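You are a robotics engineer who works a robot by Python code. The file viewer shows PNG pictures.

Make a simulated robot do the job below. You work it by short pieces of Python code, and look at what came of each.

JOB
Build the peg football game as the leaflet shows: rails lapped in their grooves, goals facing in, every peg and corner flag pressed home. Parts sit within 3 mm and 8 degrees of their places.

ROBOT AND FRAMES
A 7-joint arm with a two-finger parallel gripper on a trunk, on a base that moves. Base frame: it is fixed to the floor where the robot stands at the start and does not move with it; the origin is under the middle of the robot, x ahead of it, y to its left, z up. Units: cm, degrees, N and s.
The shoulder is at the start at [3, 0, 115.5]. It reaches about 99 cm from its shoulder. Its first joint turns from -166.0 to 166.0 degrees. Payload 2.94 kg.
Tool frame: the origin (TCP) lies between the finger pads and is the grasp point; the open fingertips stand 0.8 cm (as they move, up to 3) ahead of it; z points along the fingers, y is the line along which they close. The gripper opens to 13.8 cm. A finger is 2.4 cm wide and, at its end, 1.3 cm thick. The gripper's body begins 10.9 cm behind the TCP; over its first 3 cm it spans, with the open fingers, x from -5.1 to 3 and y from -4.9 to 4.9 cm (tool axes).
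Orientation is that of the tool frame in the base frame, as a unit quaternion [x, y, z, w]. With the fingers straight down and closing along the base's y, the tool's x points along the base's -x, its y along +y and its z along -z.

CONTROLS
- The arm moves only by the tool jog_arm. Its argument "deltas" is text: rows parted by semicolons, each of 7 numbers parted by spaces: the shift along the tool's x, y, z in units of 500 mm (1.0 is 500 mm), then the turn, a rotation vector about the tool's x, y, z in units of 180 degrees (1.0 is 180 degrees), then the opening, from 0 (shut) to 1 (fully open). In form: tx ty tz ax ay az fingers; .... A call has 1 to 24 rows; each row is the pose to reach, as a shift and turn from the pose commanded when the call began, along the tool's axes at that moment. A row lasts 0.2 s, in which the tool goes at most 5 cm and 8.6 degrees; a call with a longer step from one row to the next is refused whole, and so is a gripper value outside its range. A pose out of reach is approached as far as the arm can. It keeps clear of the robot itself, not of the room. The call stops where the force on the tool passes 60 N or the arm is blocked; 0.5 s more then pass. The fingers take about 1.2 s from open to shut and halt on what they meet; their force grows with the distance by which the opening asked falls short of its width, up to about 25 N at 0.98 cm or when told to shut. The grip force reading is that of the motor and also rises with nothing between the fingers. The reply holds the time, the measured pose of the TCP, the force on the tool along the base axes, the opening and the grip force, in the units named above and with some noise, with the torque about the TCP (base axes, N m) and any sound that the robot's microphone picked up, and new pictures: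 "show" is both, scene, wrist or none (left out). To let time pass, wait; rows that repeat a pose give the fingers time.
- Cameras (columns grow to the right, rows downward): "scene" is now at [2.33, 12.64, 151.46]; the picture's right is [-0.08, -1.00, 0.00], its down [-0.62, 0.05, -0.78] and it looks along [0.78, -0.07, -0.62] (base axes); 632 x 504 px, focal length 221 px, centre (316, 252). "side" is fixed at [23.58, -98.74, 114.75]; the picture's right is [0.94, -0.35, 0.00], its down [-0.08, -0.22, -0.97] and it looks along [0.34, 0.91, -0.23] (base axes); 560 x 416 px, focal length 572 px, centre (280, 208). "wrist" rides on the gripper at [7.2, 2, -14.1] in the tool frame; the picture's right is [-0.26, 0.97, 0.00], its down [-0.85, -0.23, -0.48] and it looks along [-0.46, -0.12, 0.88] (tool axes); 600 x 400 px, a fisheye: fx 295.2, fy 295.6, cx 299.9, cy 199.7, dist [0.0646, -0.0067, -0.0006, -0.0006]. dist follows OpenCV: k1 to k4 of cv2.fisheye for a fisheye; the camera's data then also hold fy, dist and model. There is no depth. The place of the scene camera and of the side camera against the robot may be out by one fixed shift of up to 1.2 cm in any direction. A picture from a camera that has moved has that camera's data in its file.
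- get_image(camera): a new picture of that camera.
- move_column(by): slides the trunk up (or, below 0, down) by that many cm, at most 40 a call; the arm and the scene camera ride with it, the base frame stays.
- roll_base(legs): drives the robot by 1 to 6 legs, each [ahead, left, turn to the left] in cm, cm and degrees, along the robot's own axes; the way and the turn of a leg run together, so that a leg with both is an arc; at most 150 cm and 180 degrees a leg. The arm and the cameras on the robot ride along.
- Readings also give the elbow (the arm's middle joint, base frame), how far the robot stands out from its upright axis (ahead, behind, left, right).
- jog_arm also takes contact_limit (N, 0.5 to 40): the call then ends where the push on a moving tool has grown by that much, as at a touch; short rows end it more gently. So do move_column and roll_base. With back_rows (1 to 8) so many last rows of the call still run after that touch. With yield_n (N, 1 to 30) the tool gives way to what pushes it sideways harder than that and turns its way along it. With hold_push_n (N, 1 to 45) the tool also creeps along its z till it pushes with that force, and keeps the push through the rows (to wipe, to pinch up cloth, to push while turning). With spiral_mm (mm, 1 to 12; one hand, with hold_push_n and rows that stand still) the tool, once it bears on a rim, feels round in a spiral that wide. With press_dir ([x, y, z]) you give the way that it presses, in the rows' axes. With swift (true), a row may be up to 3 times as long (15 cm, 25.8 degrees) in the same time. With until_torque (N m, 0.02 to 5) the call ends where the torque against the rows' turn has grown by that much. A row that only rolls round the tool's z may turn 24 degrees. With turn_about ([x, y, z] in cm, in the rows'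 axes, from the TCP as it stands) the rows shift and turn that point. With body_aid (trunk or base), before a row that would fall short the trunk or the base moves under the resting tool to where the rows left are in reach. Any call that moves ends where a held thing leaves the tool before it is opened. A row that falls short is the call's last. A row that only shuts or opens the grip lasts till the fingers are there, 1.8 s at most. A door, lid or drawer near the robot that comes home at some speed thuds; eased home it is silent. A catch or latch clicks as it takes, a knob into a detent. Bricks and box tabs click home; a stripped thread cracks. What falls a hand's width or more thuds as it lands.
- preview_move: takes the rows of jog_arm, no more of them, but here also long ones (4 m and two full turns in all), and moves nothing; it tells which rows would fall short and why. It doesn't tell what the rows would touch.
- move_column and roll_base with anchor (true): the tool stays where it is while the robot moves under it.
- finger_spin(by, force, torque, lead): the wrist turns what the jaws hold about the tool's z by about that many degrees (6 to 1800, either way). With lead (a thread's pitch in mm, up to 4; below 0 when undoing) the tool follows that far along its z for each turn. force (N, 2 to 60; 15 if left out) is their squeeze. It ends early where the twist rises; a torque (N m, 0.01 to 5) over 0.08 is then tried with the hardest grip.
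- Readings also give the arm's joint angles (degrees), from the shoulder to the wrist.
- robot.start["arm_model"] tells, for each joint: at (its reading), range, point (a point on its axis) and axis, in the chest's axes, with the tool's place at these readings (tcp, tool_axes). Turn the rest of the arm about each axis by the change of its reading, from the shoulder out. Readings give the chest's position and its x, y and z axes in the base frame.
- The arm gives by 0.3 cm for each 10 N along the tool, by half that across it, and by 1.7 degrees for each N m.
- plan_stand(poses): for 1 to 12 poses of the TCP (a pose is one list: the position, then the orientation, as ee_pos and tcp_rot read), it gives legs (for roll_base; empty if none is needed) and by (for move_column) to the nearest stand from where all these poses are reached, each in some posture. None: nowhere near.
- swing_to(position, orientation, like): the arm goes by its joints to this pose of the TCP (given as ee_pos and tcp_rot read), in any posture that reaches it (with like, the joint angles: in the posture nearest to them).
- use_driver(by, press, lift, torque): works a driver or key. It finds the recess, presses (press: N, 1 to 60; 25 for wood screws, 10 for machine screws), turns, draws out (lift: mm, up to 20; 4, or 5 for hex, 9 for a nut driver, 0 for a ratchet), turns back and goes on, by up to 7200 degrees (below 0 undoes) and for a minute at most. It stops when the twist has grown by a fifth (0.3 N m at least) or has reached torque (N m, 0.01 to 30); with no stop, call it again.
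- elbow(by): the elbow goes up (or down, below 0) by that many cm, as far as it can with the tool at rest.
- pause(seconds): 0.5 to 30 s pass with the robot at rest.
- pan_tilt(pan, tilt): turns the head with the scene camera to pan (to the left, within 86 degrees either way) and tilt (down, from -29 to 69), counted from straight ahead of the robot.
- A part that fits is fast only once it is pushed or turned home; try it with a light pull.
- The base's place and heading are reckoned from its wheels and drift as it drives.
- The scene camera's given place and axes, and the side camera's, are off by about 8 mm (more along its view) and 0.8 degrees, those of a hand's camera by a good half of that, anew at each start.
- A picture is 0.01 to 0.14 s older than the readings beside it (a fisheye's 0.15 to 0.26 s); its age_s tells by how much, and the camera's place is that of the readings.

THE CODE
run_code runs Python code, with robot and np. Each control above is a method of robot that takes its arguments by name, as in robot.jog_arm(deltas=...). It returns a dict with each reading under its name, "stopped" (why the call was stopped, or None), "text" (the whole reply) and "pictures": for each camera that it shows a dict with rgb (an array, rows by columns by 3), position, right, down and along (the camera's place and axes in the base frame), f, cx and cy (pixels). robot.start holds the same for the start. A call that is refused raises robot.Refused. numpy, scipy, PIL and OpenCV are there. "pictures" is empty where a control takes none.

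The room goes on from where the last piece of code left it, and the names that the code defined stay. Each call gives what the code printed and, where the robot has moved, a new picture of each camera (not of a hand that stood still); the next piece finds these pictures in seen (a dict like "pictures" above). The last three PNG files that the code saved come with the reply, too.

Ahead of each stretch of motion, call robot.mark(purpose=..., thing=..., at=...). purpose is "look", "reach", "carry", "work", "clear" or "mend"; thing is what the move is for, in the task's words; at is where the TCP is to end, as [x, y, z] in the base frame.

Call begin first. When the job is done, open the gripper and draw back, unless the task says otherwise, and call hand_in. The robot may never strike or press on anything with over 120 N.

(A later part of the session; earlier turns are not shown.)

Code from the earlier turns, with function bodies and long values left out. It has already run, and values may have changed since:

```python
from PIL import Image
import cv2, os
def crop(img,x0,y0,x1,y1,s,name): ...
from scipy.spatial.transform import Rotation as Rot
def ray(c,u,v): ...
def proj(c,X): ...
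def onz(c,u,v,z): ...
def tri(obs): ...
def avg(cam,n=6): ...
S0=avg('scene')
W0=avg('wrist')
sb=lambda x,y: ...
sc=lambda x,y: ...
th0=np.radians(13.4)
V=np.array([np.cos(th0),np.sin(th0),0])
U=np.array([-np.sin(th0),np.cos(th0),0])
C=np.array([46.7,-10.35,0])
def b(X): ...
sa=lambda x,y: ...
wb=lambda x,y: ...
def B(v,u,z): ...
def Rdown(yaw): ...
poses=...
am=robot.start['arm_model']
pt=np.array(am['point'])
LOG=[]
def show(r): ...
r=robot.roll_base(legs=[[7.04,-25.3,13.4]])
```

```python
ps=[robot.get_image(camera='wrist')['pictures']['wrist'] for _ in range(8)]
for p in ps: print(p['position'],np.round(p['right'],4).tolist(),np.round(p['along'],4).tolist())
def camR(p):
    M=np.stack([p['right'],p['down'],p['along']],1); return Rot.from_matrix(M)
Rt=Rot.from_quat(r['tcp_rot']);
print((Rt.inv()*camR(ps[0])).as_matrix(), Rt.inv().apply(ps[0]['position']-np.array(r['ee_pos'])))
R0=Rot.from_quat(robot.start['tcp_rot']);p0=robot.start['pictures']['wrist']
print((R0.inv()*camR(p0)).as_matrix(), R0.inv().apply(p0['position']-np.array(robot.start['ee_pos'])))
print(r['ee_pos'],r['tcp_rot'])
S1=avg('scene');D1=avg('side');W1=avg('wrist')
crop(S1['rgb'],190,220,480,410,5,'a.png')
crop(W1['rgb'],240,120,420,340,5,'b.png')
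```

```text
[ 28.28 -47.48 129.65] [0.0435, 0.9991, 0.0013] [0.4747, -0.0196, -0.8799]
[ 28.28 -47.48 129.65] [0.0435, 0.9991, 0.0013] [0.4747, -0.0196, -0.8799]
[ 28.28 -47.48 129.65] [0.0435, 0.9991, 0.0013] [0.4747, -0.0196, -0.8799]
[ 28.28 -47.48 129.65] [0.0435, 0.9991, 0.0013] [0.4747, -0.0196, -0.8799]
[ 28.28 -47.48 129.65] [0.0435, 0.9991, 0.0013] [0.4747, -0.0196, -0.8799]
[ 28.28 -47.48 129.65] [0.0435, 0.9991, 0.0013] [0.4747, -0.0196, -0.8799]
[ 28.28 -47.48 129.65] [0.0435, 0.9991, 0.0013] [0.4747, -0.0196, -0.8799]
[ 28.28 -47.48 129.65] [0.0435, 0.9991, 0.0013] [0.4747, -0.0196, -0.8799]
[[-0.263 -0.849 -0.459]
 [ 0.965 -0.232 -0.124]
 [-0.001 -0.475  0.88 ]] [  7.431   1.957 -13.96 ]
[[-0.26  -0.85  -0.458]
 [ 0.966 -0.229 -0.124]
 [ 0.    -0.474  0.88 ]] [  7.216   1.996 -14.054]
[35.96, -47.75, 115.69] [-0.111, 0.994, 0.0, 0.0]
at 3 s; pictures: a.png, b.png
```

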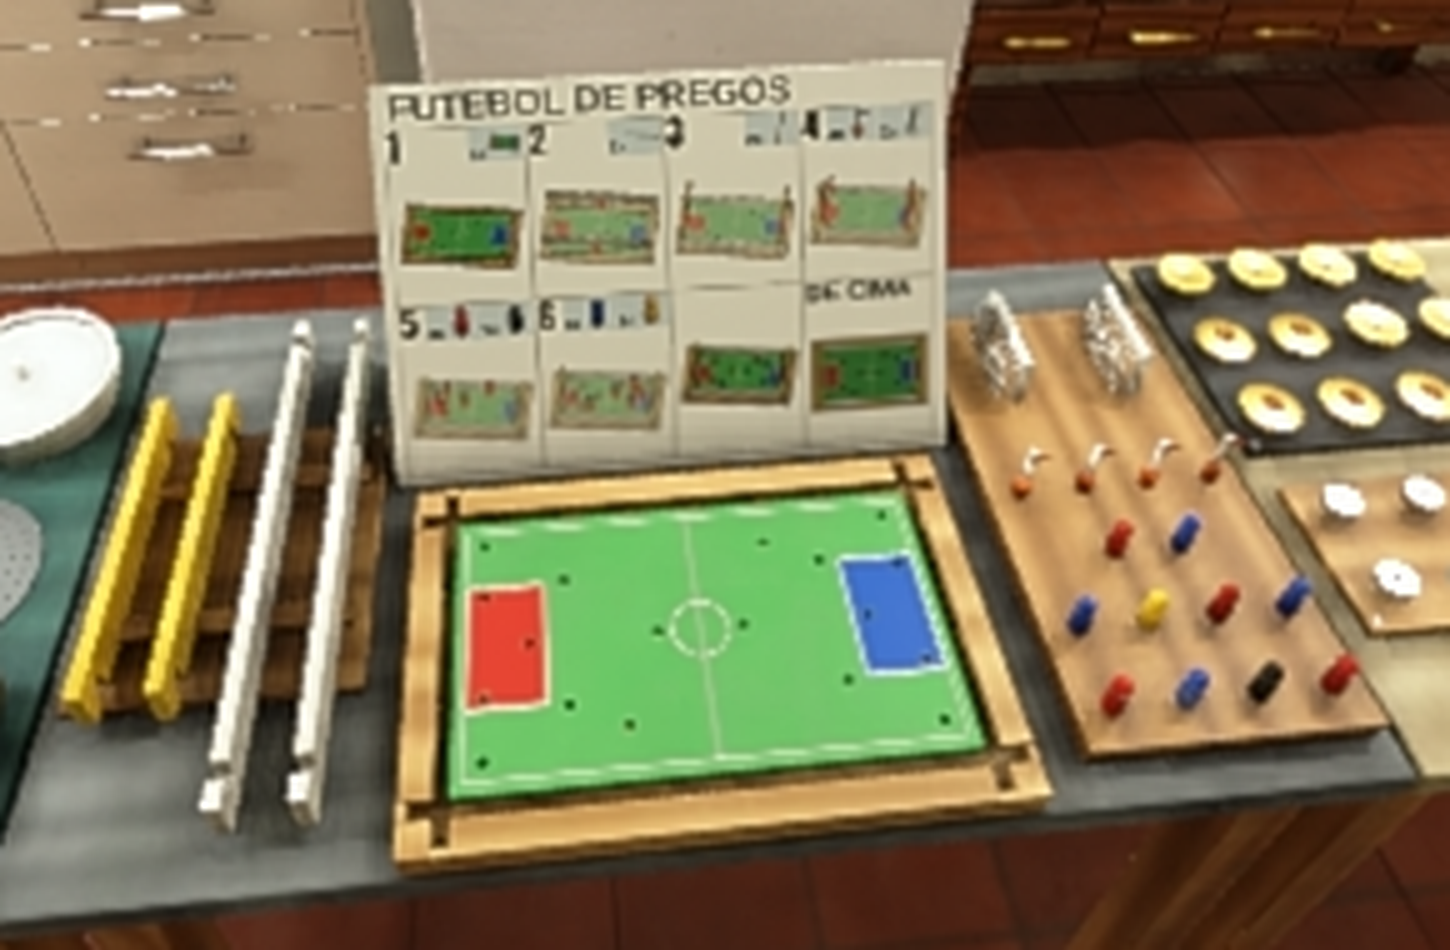

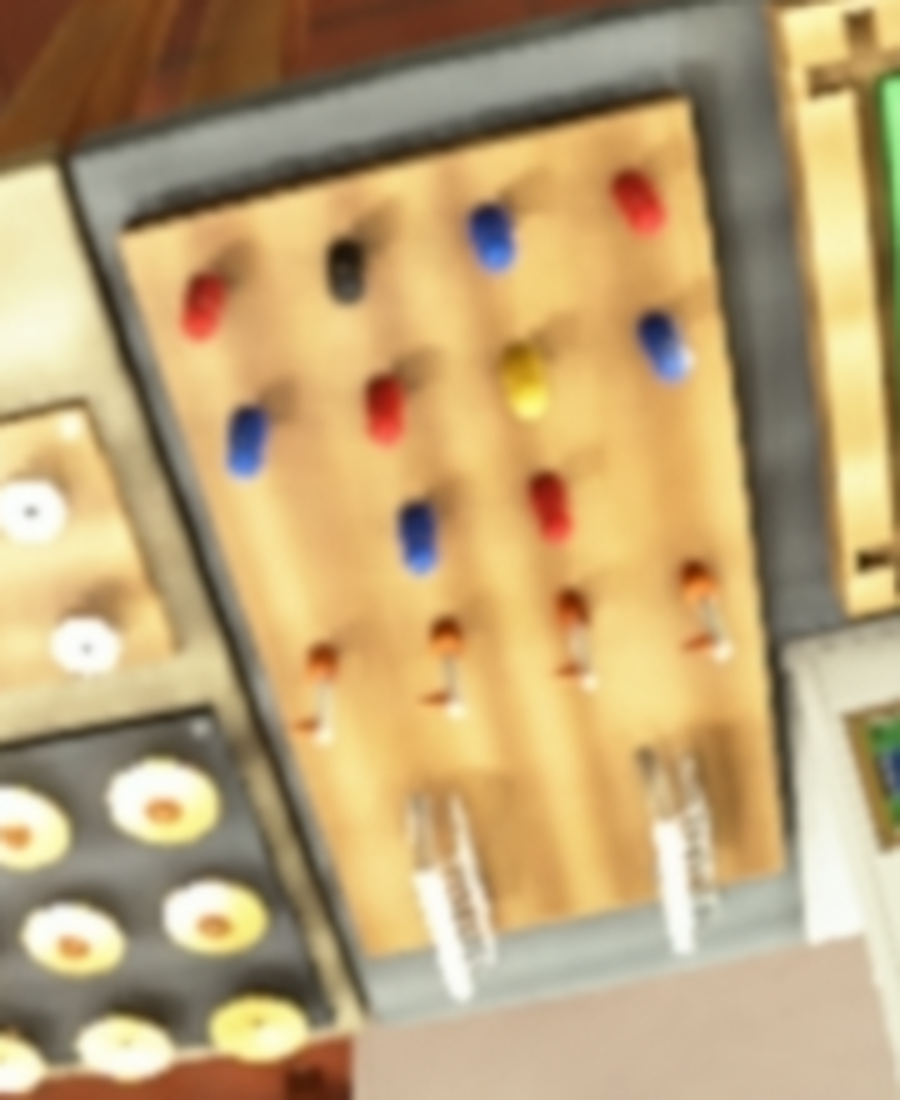

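```python
from scipy.interpolate import CubicSpline, PchipInterpolator
RTC=R0.inv()*camR(p0); TC=np.array([7.22,2.0,-14.06])
def toolpose(p=None):
    if p is None: p=robot.get_image(camera='wrist')['pictures']['wrist']
    R=camR(p)*RTC.inv(); return p['position']-R.apply(TC),R
def yawof(R):
    x=R.apply([-1,0,0]); return np.degrees(np.arctan2(x@U,x@V))
def state(p=None):
    X,R=toolpose(p); z=R.apply([0,0,1])
    return np.round(b(X),2).tolist(),round(float(yawof(R)),2),'lean v,u',np.round(np.degrees([z@V,z@U]),2).tolist()
GAP=[13.8]; YAW=[None]
def mkrows(poses,gaps,start):
    X0,R0_=start; rows=[]
    for (X,R),g in zip(poses,gaps):
        d=R0_.inv().apply(X-X0)/50; a=(R0_.inv()*R).as_rotvec()/np.pi
        rows.append(' '.join('%.5f'%v for v in [*d,*a,min(1,max(0,g/13.8))]))
    return '; '.join(rows)
def plan(wps,gap=None,vmax=4.2,wmax=7.8,n=None,gspan=(0,1),rad=3.0,start=None,ease=0.25):
    """wps: list of (v,u,z,yaw); polyline with rounded corners, eased in and out."""
    X0,Rs=start if start is not None else toolpose()
    y0=yawof(Rs)
    if YAW[0] is not None: y0+=360*round((YAW[0]-y0)/360)
    pts=np.array([[*b(X0),y0]]+[list(w) for w in wps],float)
    dense=[pts[0]]
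    for i in range(1,len(pts)-1):
        a,m,c=pts[i-1],pts[i],pts[i+1]
        la=np.linalg.norm((m-a)[:3]);lc=np.linalg.norm((c-m)[:3])
        pa=m+(a-m)*min(.5,rad/max(la,1e-6));pc=m+(c-m)*min(.5,rad/max(lc,1e-6))
        for t in np.linspace(0,1,12): dense.append((1-t)**2*pa+2*t*(1-t)*m+t*t*pc)
    dense.append(pts[-1]);dense=np.array(dense)
    dd=np.diff(dense,axis=0); ds=np.maximum(np.linalg.norm(dd[:,:3],axis=1)/vmax,np.abs(dd[:,3])/wmax)+1e-9
    s=np.r_[0,np.cumsum(ds)]
    if n is None: n=max(2,int(np.ceil(s[-1]/(1-ease*0.75))))
    tt=np.linspace(0,1,401);e=max(ease*0.75,1e-3); vel=np.minimum(1,np.minimum(tt/e,(1-tt)/e))+1e-6
    cum=np.r_[0,np.cumsum((vel[1:]+vel[:-1])/2)];cum/=cum[-1]
    fr=np.interp(np.arange(1,n+1)/n,tt,cum)
    Q=np.stack([np.interp(fr*s[-1],s,dense[:,k]) for k in range(4)],1)
    Eerr=Rdown(y0).inv()*Rs
    poses=[(B(*q[:3]),Rdown(q[3])*Rot.from_rotvec(Eerr.as_rotvec()*(1-f))) for q,f in zip(Q,fr)]
    g0=GAP[0]; g1=g0 if gap is None else gap
    gs=[g0+(g1-g0)*np.clip(((i+1)/n-gspan[0])/max(gspan[1]-gspan[0],1e-6),0,1) for i in range(n)]
    return poses,gs,(X0,Rs),pts[-1][3]
def brief(r):
    print('t',r['t'],'stop',r['stopped'],'ee',np.round(b(r['ee_pos']),2),'F',r['wrist_force'],'M',r['moment'],'gap',r['finger_gap'],'grip',r['gripper_force'],'q',r['joint angles'])
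    known=('t:','ee_pos','tcp_rot','wrist_force','moment','finger_gap','gripper_force','joint angles','elbow','trunk travel','robot x','stands out','chest','head pan')
    for l in r['text'].split('\n'):
        if not l.startswith(known): print('  >>',l)
def go(wps,gap=None,preview=False,jog={},**kw):
    poses,gs,st,yend=plan(wps,gap,**kw)
    if preview:
        k=max(1,int(np.ceil(len(poses)/24)));idx=list(range(len(poses)-1,-1,-k))[::-1]
        print(len(poses),robot.preview_move(deltas=mkrows([poses[i] for i in idx],[gs[i] for i in idx],st))['text']);return
    nch=int(np.ceil(len(poses)/24)); per=int(np.ceil(len(poses)/nch))
    for i in range(0,len(poses),per):
        r=robot.jog_arm(deltas=mkrows(poses[i:i+per],gs[i:i+per],st),**jog); LOG.append(r)
        st=poses[min(i+per,len(poses))-1]
        if r['stopped']: break
    GAP[0]=gs[-1];YAW[0]=yend
    brief(r); print(state()); return r
def mark(p,t,v,u,z): robot.mark(purpose=p,thing=t,at=[round(float(x),1) for x in B(v,u,z)])
VIEWS={}
def snap(name,n=5):
    p=avg('wrist',n); VIEWS[name]=p; return p
def big(p,name='a.png',s=2.5): crop(p['rgb'],0,0,p['rgb'].shape[1],p['rgb'].shape[0],s,name)
VIEWS['w1']=W1
print(state())
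go([(-3,-2,101,0)],gap=8,preview=True)
mark('reach','first white rail',-3,-2,101)
r=go([(-3,-2,101,0)],gap=8)
p=snap('v1');big(p)
```

```text
([-19.32, -33.94, 115.6], -0.83, 'lean v,u', [0.07, 0.07])
12 every row is in reach
t 5.6 stop None ee [ -3.12  -1.84 101.01] F [-0.3, -0.9, 0.4] M [-0.03, -0.05, 0.0] gap 8.03 grip 0.0 q [-20.4, 5.5, -15.3, 130.7, 2.2, 44.3, 2.9]
  >> joints allow a turn about the tool's z of: [170.0, -170.0]
([-3.14, -1.93, 101.03], -0.21, 'lean v,u', [-0.21, 0.01])
at 6 s; pictures: scene, wrist, side, a.png
```

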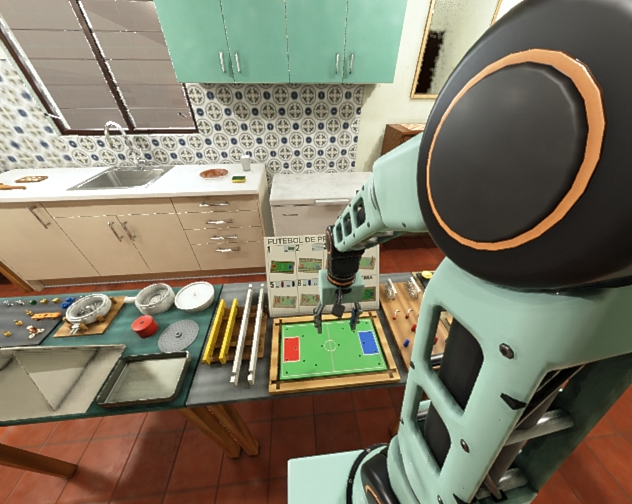

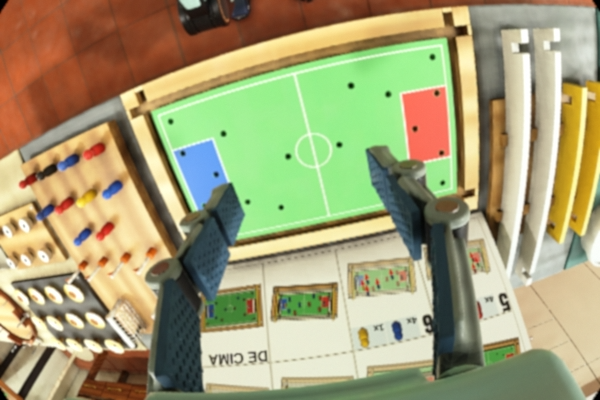

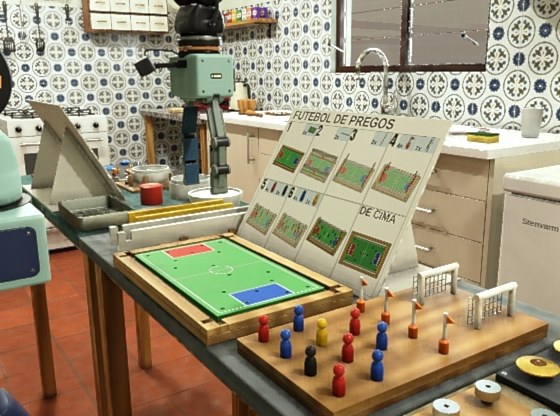

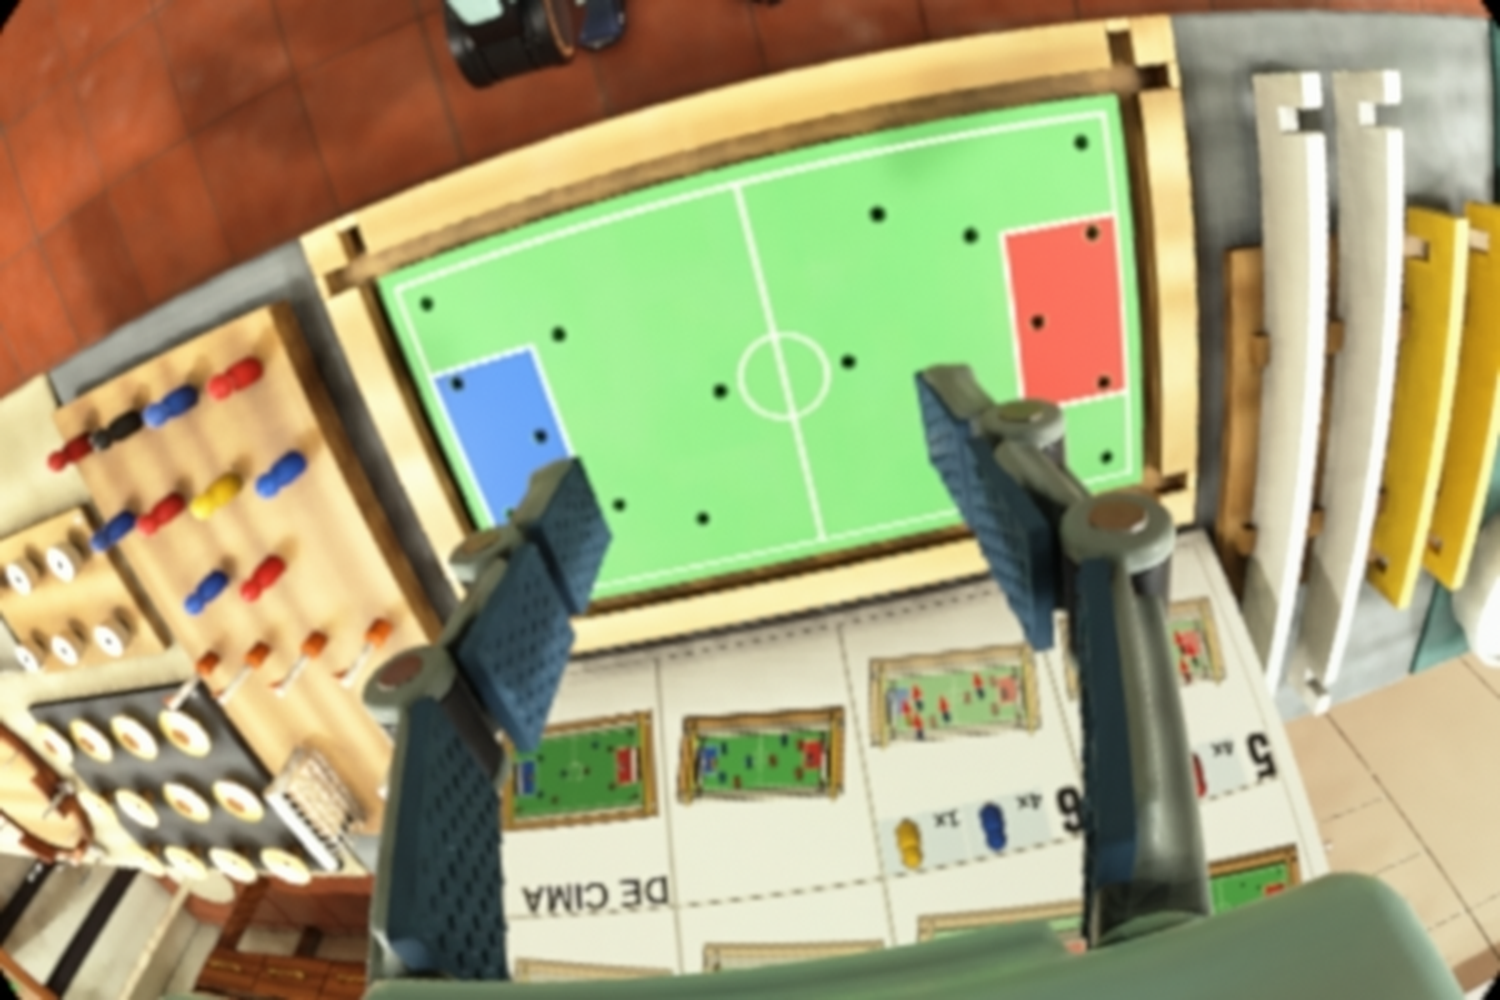

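```python
p=VIEWS['v1']
im=Image.fromarray(p['rgb'][245:345,190:430]).resize((240*7,100*7),Image.BICUBIC).rotate(180);im.save('a.png')
D2=avg('side');crop(D2['rgb'],120,0,280,220,5,'b.png')
crop(p['rgb'],420,0,600,300,4,'c.png')
```

```text
at 6 s; pictures: a.png, b.png, c.png
```

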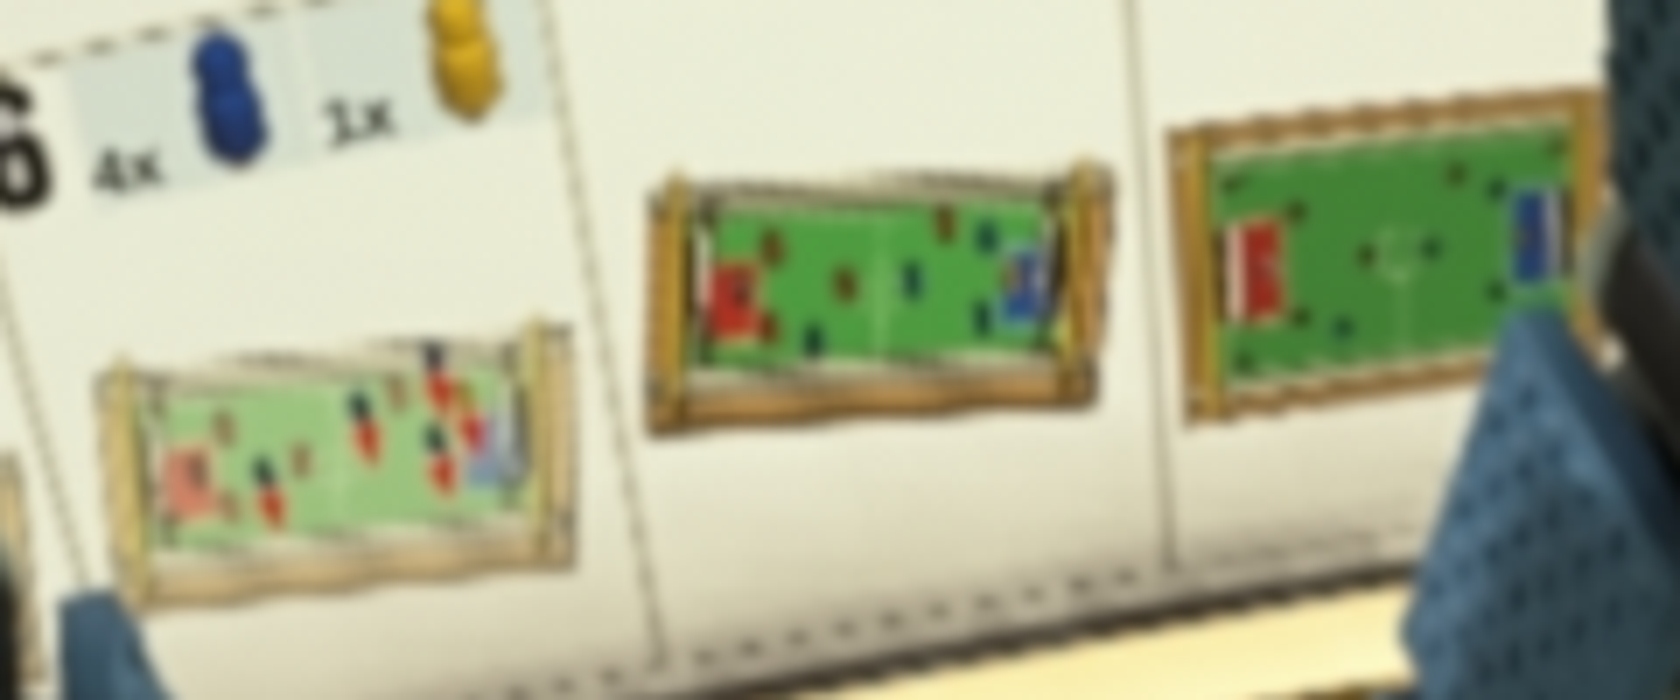

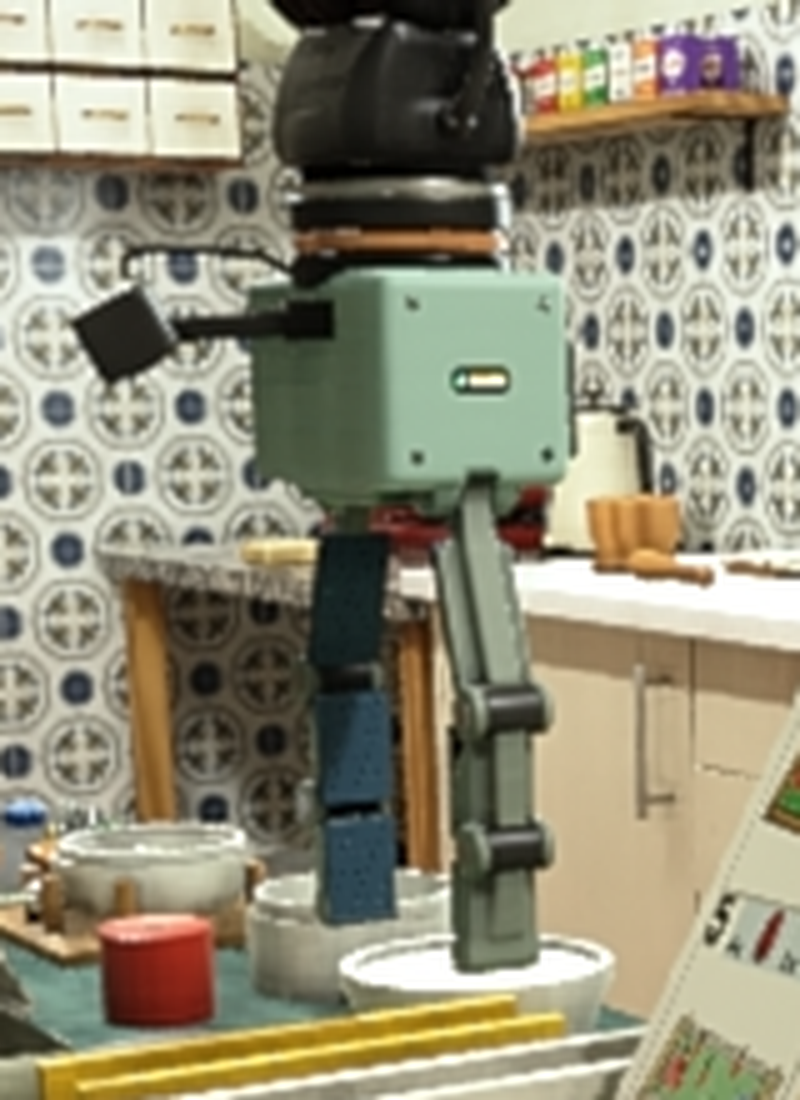

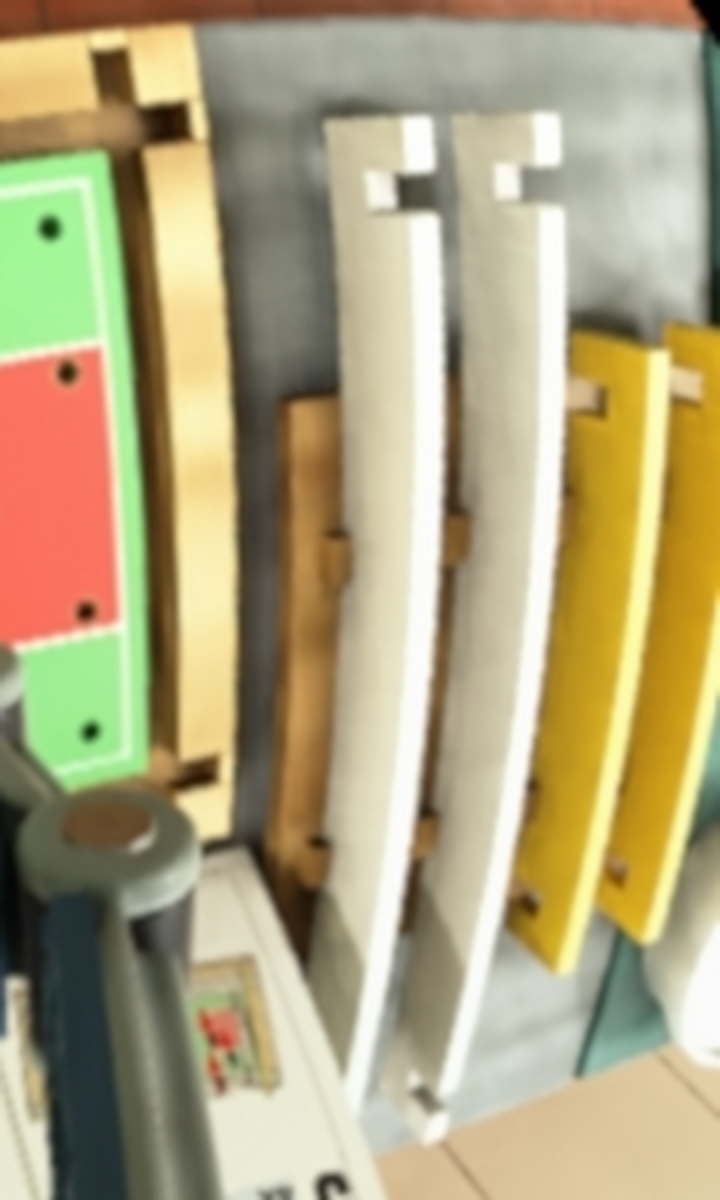

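```python
mark('reach','first white rail',1.5,23.5,97)
r=go([(1.5,23.5,97,0)],gap=3.4)
p=snap('v2');big(p)
D2=avg('side');crop(D2['rgb'],120,60,280,260,5,'b.png')
```

```text
t 7.7 stop None ee [ 1.45 23.5  96.89] F [0.4, 0.1, -0.3] M [0.0, 0.01, 0.0] gap 3.39 grip 0.1 q [-43.9, 27.7, -7.8, 106.1, 4.7, 46.8, 32.7]
  >> joints allow a turn about the tool's z of: [180.0, -260.0]
([1.38, 23.45, 96.93], 0.2, 'lean v,u', [0.0, -0.33])
at 8 s; pictures: scene, wrist, side, a.png, b.png
```

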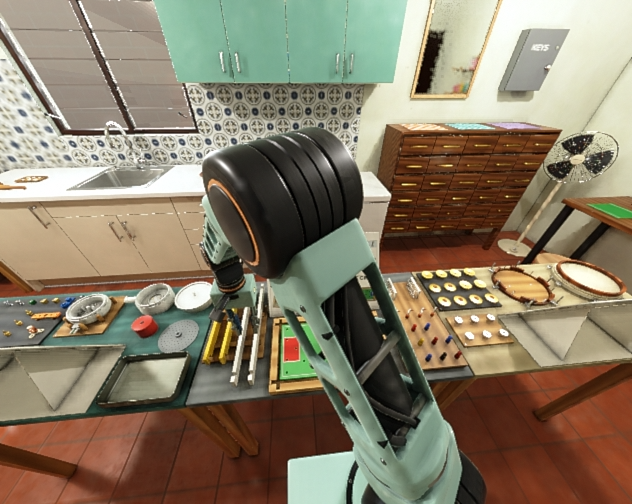

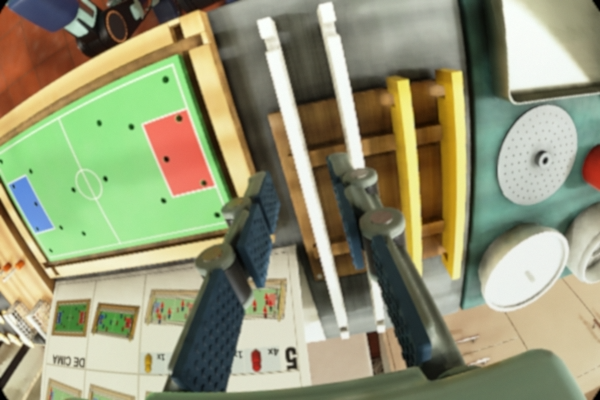

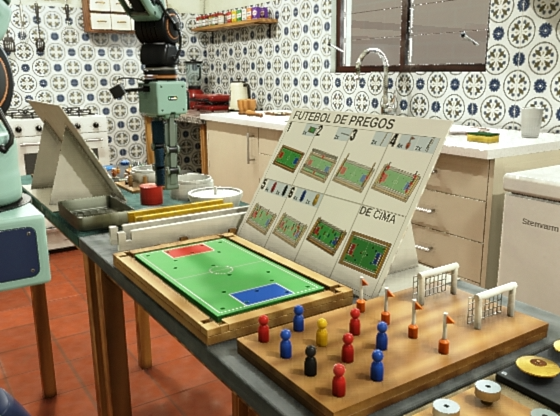

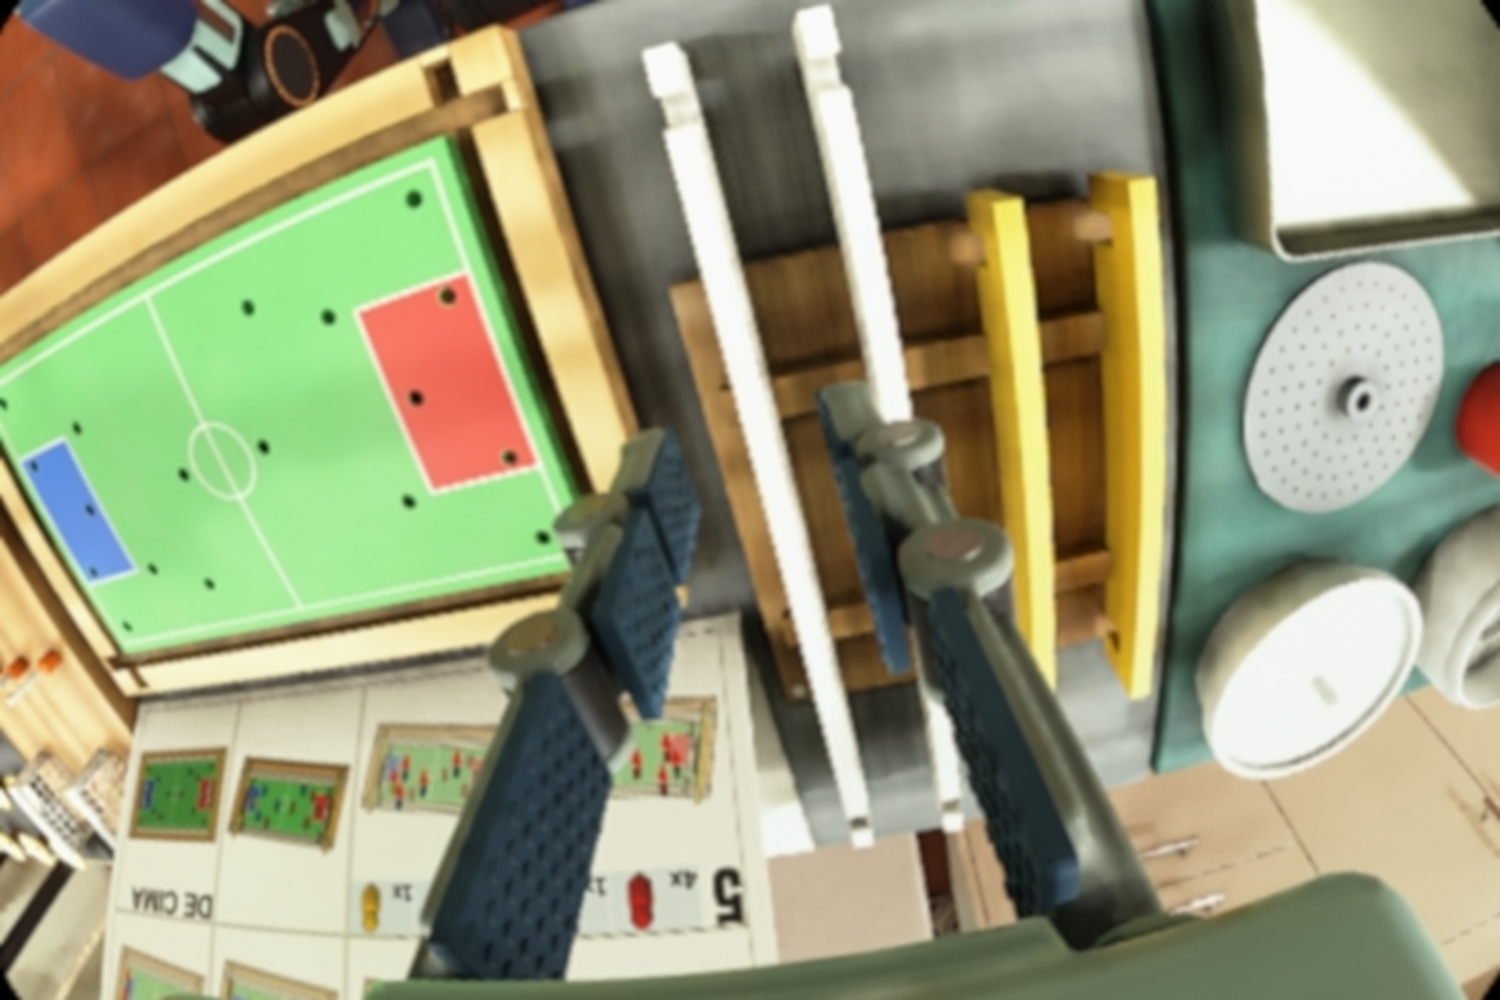

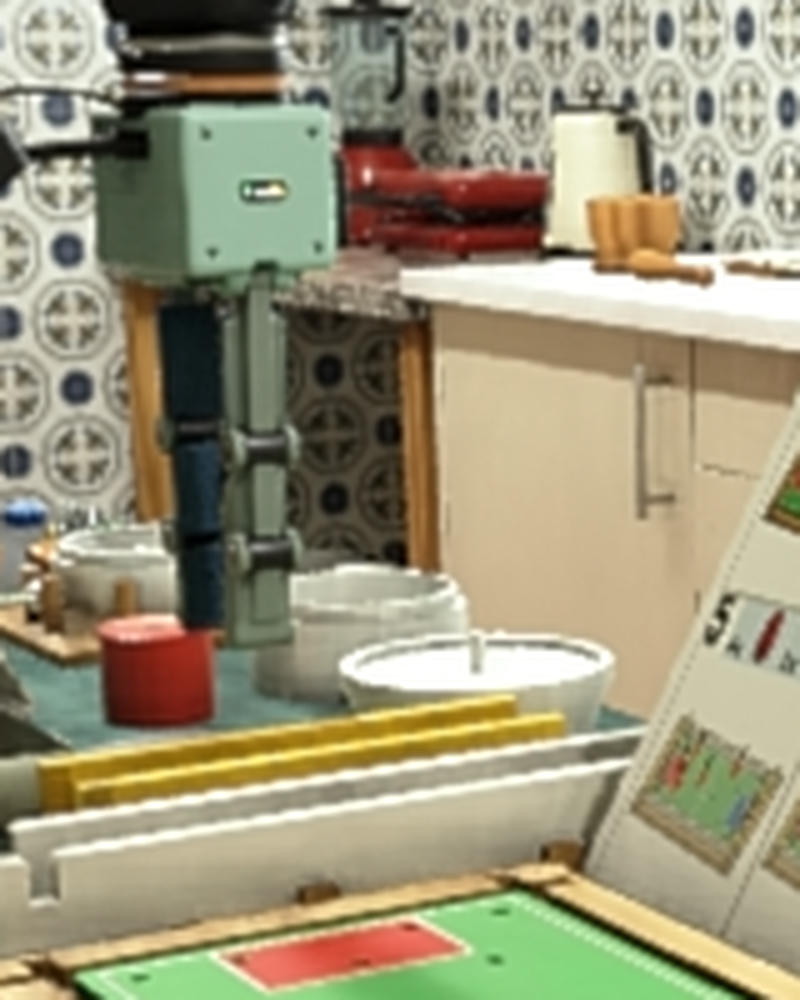

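```python
from scipy.optimize import least_squares
from scipy import ndimage as ndi
def blob(p,u,v,R=7,show=False):
    img=p['rgb'].astype(float); g=img.max(2)
    for it in range(2):
        x0,y0=int(round(u)),int(round(v))
        if x0<R+1 or y0<R+1 or x0>=img.shape[1]-R-1 or y0>=img.shape[0]-R-1: return None
        w=g[y0-R:y0+R+1,x0-R:x0+R+1]
        yy,xx=np.mgrid[-R:R+1,-R:R+1]; rr=np.hypot(xx,yy)
        bg=np.median(w[(rr>R-1.5)&(rr<R+.5)]); mn=w[rr<R-1].min()
        if bg-mn<50: return None
        m=np.clip((bg-w)/(bg-mn)-0.25,0,0.5)*(rr<R-.5)
        lab,n=ndi.label(m>0); k=lab[np.unravel_index(np.argmin(w+1000*(rr>=R-1)),w.shape)]
        m=m*(lab==k)
        u=x0+(m*xx).sum()/m.sum(); v=y0+(m*yy).sum()/m.sum()
    return u,v,(m>0.25).sum()
v1pix={'cNR':(427,303),'cNL':(1081,143),'cFL':(1106,457),'gRN':(457,383),'gLN':(1092,233),'gLF':(1104,382),'kR':(541,436),'kL':(1037,322),
'dRN':(558,334),'dRF':(619,505),'dLN':(970,236),'fR':(703,518),'fL':(877,214),'mR':(720,391),'mL':(848,362)}
v2pix={'cNL':(414,200),'cFL':(543,538),'cFR':(127,626),'gRN':(34,466),'gRF':(93,572),'gLN':(448,296),'gLF':(510,457),'kR':(90,510),'kL':(416,398),
'dRN':(77,428),'dRF':(153,569),'dLN':(328,317),'dLF':(409,501),'fR':(209,584),'fL':(248,307),'mR':(183,474),'mL':(264,447)}
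OBS={}
for vn,d in (('v1',v1pix),('v2',v2pix)):
    for k,(x,y) in d.items():
        q=blob(VIEWS[vn],x/2.5-.5,y/2.5-.5,R=6 if vn=='v1' or 'L' in k else 4)
        if q: OBS[(vn,k)]=q[:2]
HN=sorted(set(k for _,k in OBS))
H={}
for k in HN:
    o=[(VIEWS[vn],*OBS[(vn,k)]) for vn in ('v1','v2') if (vn,k) in OBS]
    if len(o)>1:
        X,e=tri(o);print(k,b(X),np.round(e,2)); H[k]=X
zz=np.mean([X[2] for X in H.values()])
for k in HN:
    if k not in H:
        vn='v1' if ('v1',k) in OBS else 'v2'; H[k]=onz(VIEWS[vn],*OBS[(vn,k)],zz);print(k,b(H[k]))
im=Image.fromarray(W1['rgb'][80:260,380:600]).resize((220*6,180*6),Image.BICUBIC);a=np.array(im)
for k in HN:
    u,v=proj(W1,H[k])[0]; cv2.circle(a,(int((u-380+.5)*6),int((v-80+.5)*6)),3,(255,0,255),-1)
Image.fromarray(a).save('a.png')
```

```text
cFL [ 7.29  12.81  85.049] [0.1 0.1]
cNL [-7.181 13.147 84.891] [0.06 0.06]
dLN [-4.275  7.742 84.855] [0.07 0.07]
dRF [  3.851 -10.262  84.739] [0.09 0.09]
dRN [ -4.611 -10.089  84.581] [0.05 0.05]
fL [-5.961  4.148 84.777] [0.06 0.06]
fR [ 5.546 -6.629 84.815] [0.1 0.1]
gLF [ 3.456 12.901 85.036] [0.09 0.09]
gLN [-3.379 13.057 84.965] [0.08 0.08]
gRN [ -3.926 -15.531  84.532] [0.07 0.07]
kL [-0.017 10.061 84.974] [0.09 0.09]
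kR [ -0.408 -12.647  84.615] [0.08 0.08]
mL [-0.17   1.595 84.846] [0.08 0.08]
mR [-0.279 -4.067 84.758] [0.08 0.08]
cFR [  6.645 -15.49   84.817]
cNR [ -7.731 -15.269  84.817]
dLF [ 4.13   7.485 84.817]
gRF [  2.848 -15.338  84.817]
at 8 s; pictures: a.png
```

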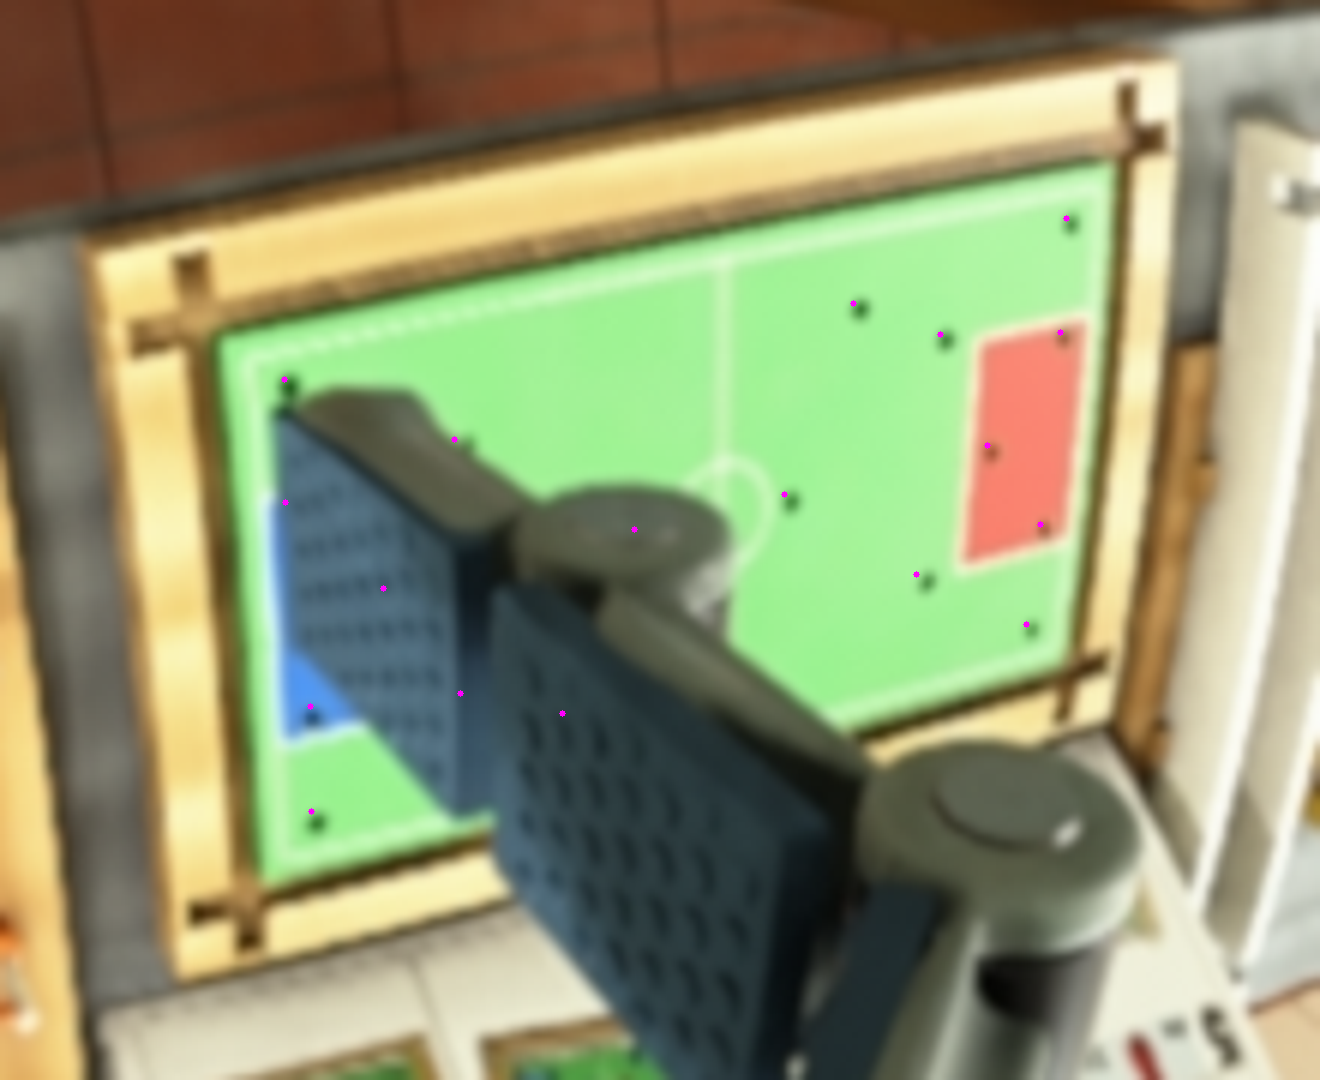

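```python
for k in HN:
    u,v=proj(W1,H[k])[0]
    if k in ('cNL','cFL','cFR','gLN','gLF','kL','dLN','dLF','fL','mL'):
        q=blob(W1,u+.8,v+.9,R=4)
        if q: OBS[('w1',k)]=q[:2]
CAL=np.zeros(6)
def ccam(p,cal=None,dv=None):
    cal=CAL if cal is None else cal
    X,R=toolpose(p)
    if dv is not None: X=X+dv[:3]; R=Rot.from_rotvec(np.radians(dv[3:]))*R
    Rc=(R*Rot.from_rotvec(np.radians(cal[3:6]))*RTC).as_matrix()
    c=dict(p);c['position']=X+R.apply(TC+cal[:3]);c['right'],c['down'],c['along']=Rc.T
    return c
def tcam(cal=None):
    cal=CAL if cal is None else cal
    Rc=(Rot.from_rotvec(np.radians(cal[3:6]))*RTC).as_matrix()
    c=dict(W1);c['position']=TC+cal[:3];c['right'],c['down'],c['along']=Rc.T
    return c
def BA(views,extra=None,sv=(0.02,0.02),verbose=True):
    hn=[k for k in HN]
    x0=np.r_[CAL,np.mean([H[k][2] for k in hn]),np.concatenate([H[k][:2] for k in hn]),np.zeros(6*len(views))]
    def res(x,det=False):
        cal=x[:6];z=x[6];P={k:np.r_[x[7+2*i:9+2*i],z] for i,k in enumerate(hn)};dv=x[7+2*len(hn):].reshape(-1,6)
        out=[cal[:3]/0.4,cal[3:]/0.4];D={}
        for j,vn in enumerate(views):
            c=ccam(VIEWS[vn],cal,dv[j]);ks=[k for k in hn if (vn,k) in OBS]
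            e=proj(c,[P[k] for k in ks])-np.array([OBS[(vn,k)] for k in ks]);D[vn]=(ks,e,dv[j])
            out+= [e.ravel()/0.25,dv[j,:3]/sv[0],dv[j,3:]/sv[1]]
        if extra: out.append(extra(cal))
        return (P,D) if det else np.concatenate(out)
    s=least_squares(res,x0,loss='soft_l1');P,D=res(s.x,True)
    sd=np.sqrt(np.diag(np.linalg.inv(s.jac.T@s.jac)))
    if verbose:
        print('cal',s.x[:6],'z',s.x[6].round(3),'sd',sd[:7])
        for vn,(ks,e,dv) in D.items(): print(vn,len(ks),'rms',np.sqrt((e**2).mean()).round(2),'dv',dv)
    return s.x[:6],P,D
cal,P_,D_=BA(['w1','v1','v2'])
for k in HN: print(k,b(P_[k]))
def tiles(items,name,s=10,hw=(30,30)):
    ims=[]
    for p,u,v in items:
        x0,y0=int(u)-hw[0],int(v)-hw[1]
        pad=np.pad(p['rgb'],((100,100),(100,100),(0,0)))
        a=np.array(Image.fromarray(pad[y0+100:y0+100+2*hw[1],x0+100:x0+100+2*hw[0]]).resize((2*hw[0]*s,2*hw[1]*s),Image.BICUBIC))
        for x in range(x0,x0+2*hw[0]):
            if x%10==0: X=int((x-x0+.5)*s);cv2.line(a,(X,0),(X,8),(255,0,255),1);cv2.putText(a,str(x),(X-14,22),0,.45,(255,0,255),1)
        for y in range(y0,y0+2*hw[1]):
            if y%10==0: Y=int((y-y0+.5)*s);cv2.line(a,(0,Y),(8,Y),(255,0,255),1);cv2.putText(a,str(y),(10,Y+4),0,.45,(255,0,255),1)
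        for x in range(x0,x0+2*hw[0]):
            for y in range(y0,y0+2*hw[1]):
                if x%10==0 and y%10==0: cv2.circle(a,(int((x-x0+.5)*s),int((y-y0+.5)*s)),1,(255,0,255),-1)
        ims.append(a)
    nc=min(3,len(ims))
    while len(ims)%nc: ims.append(np.zeros_like(ims[0]))
    Image.fromarray(np.vstack([np.hstack(ims[i:i+nc]) for i in range(0,len(ims),nc)])).save(name)
tiles([(W1,180,230),(VIEWS['v1'],232,203),(VIEWS['v2'],268,192),(W1,440,168),(VIEWS['v1'],380,168),(VIEWS['v2'],338,172)],'a.png',s=8,hw=(32,36))
```

```text
cal [-0.028 -0.001  0.027  0.275  0.531 -0.014] z 84.798 sd [0.401 0.4   0.401 0.053 0.131 0.061 0.402]
w1 10 rms 0.12 dv [ 0.009  0.006  0.012  0.016 -0.004 -0.01 ]
v1 15 rms 0.09 dv [-0.034 -0.015 -0.058 -0.008  0.005  0.011]
v2 17 rms 0.1 dv [ 0.01   0.006  0.009 -0.006 -0.001 -0.001]
cFL [ 7.065 12.646 84.798]
cFR [  6.491 -15.7    84.798]
cNL [-7.44  12.953 84.798]
cNR [ -8.017 -15.417  84.798]
dLF [ 3.918  7.378 84.798]
dLN [-4.532  7.552 84.798]
dRF [  3.562 -10.352  84.798]
dRN [ -4.888 -10.145  84.798]
fL [-6.22   3.97  84.798]
fR [ 5.27  -6.755 84.798]
gLF [ 3.233 12.722 84.798]
gLN [-3.629 12.867 84.798]
gRF [  2.693 -15.655  84.798]
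gRN [ -4.208 -15.521  84.798]
kL [-0.253  9.865 84.798]
kR [ -0.704 -12.684  84.798]
mL [-0.423  1.423 84.798]
mR [-0.549 -4.201 84.798]
at 8 s; pictures: a.png
```

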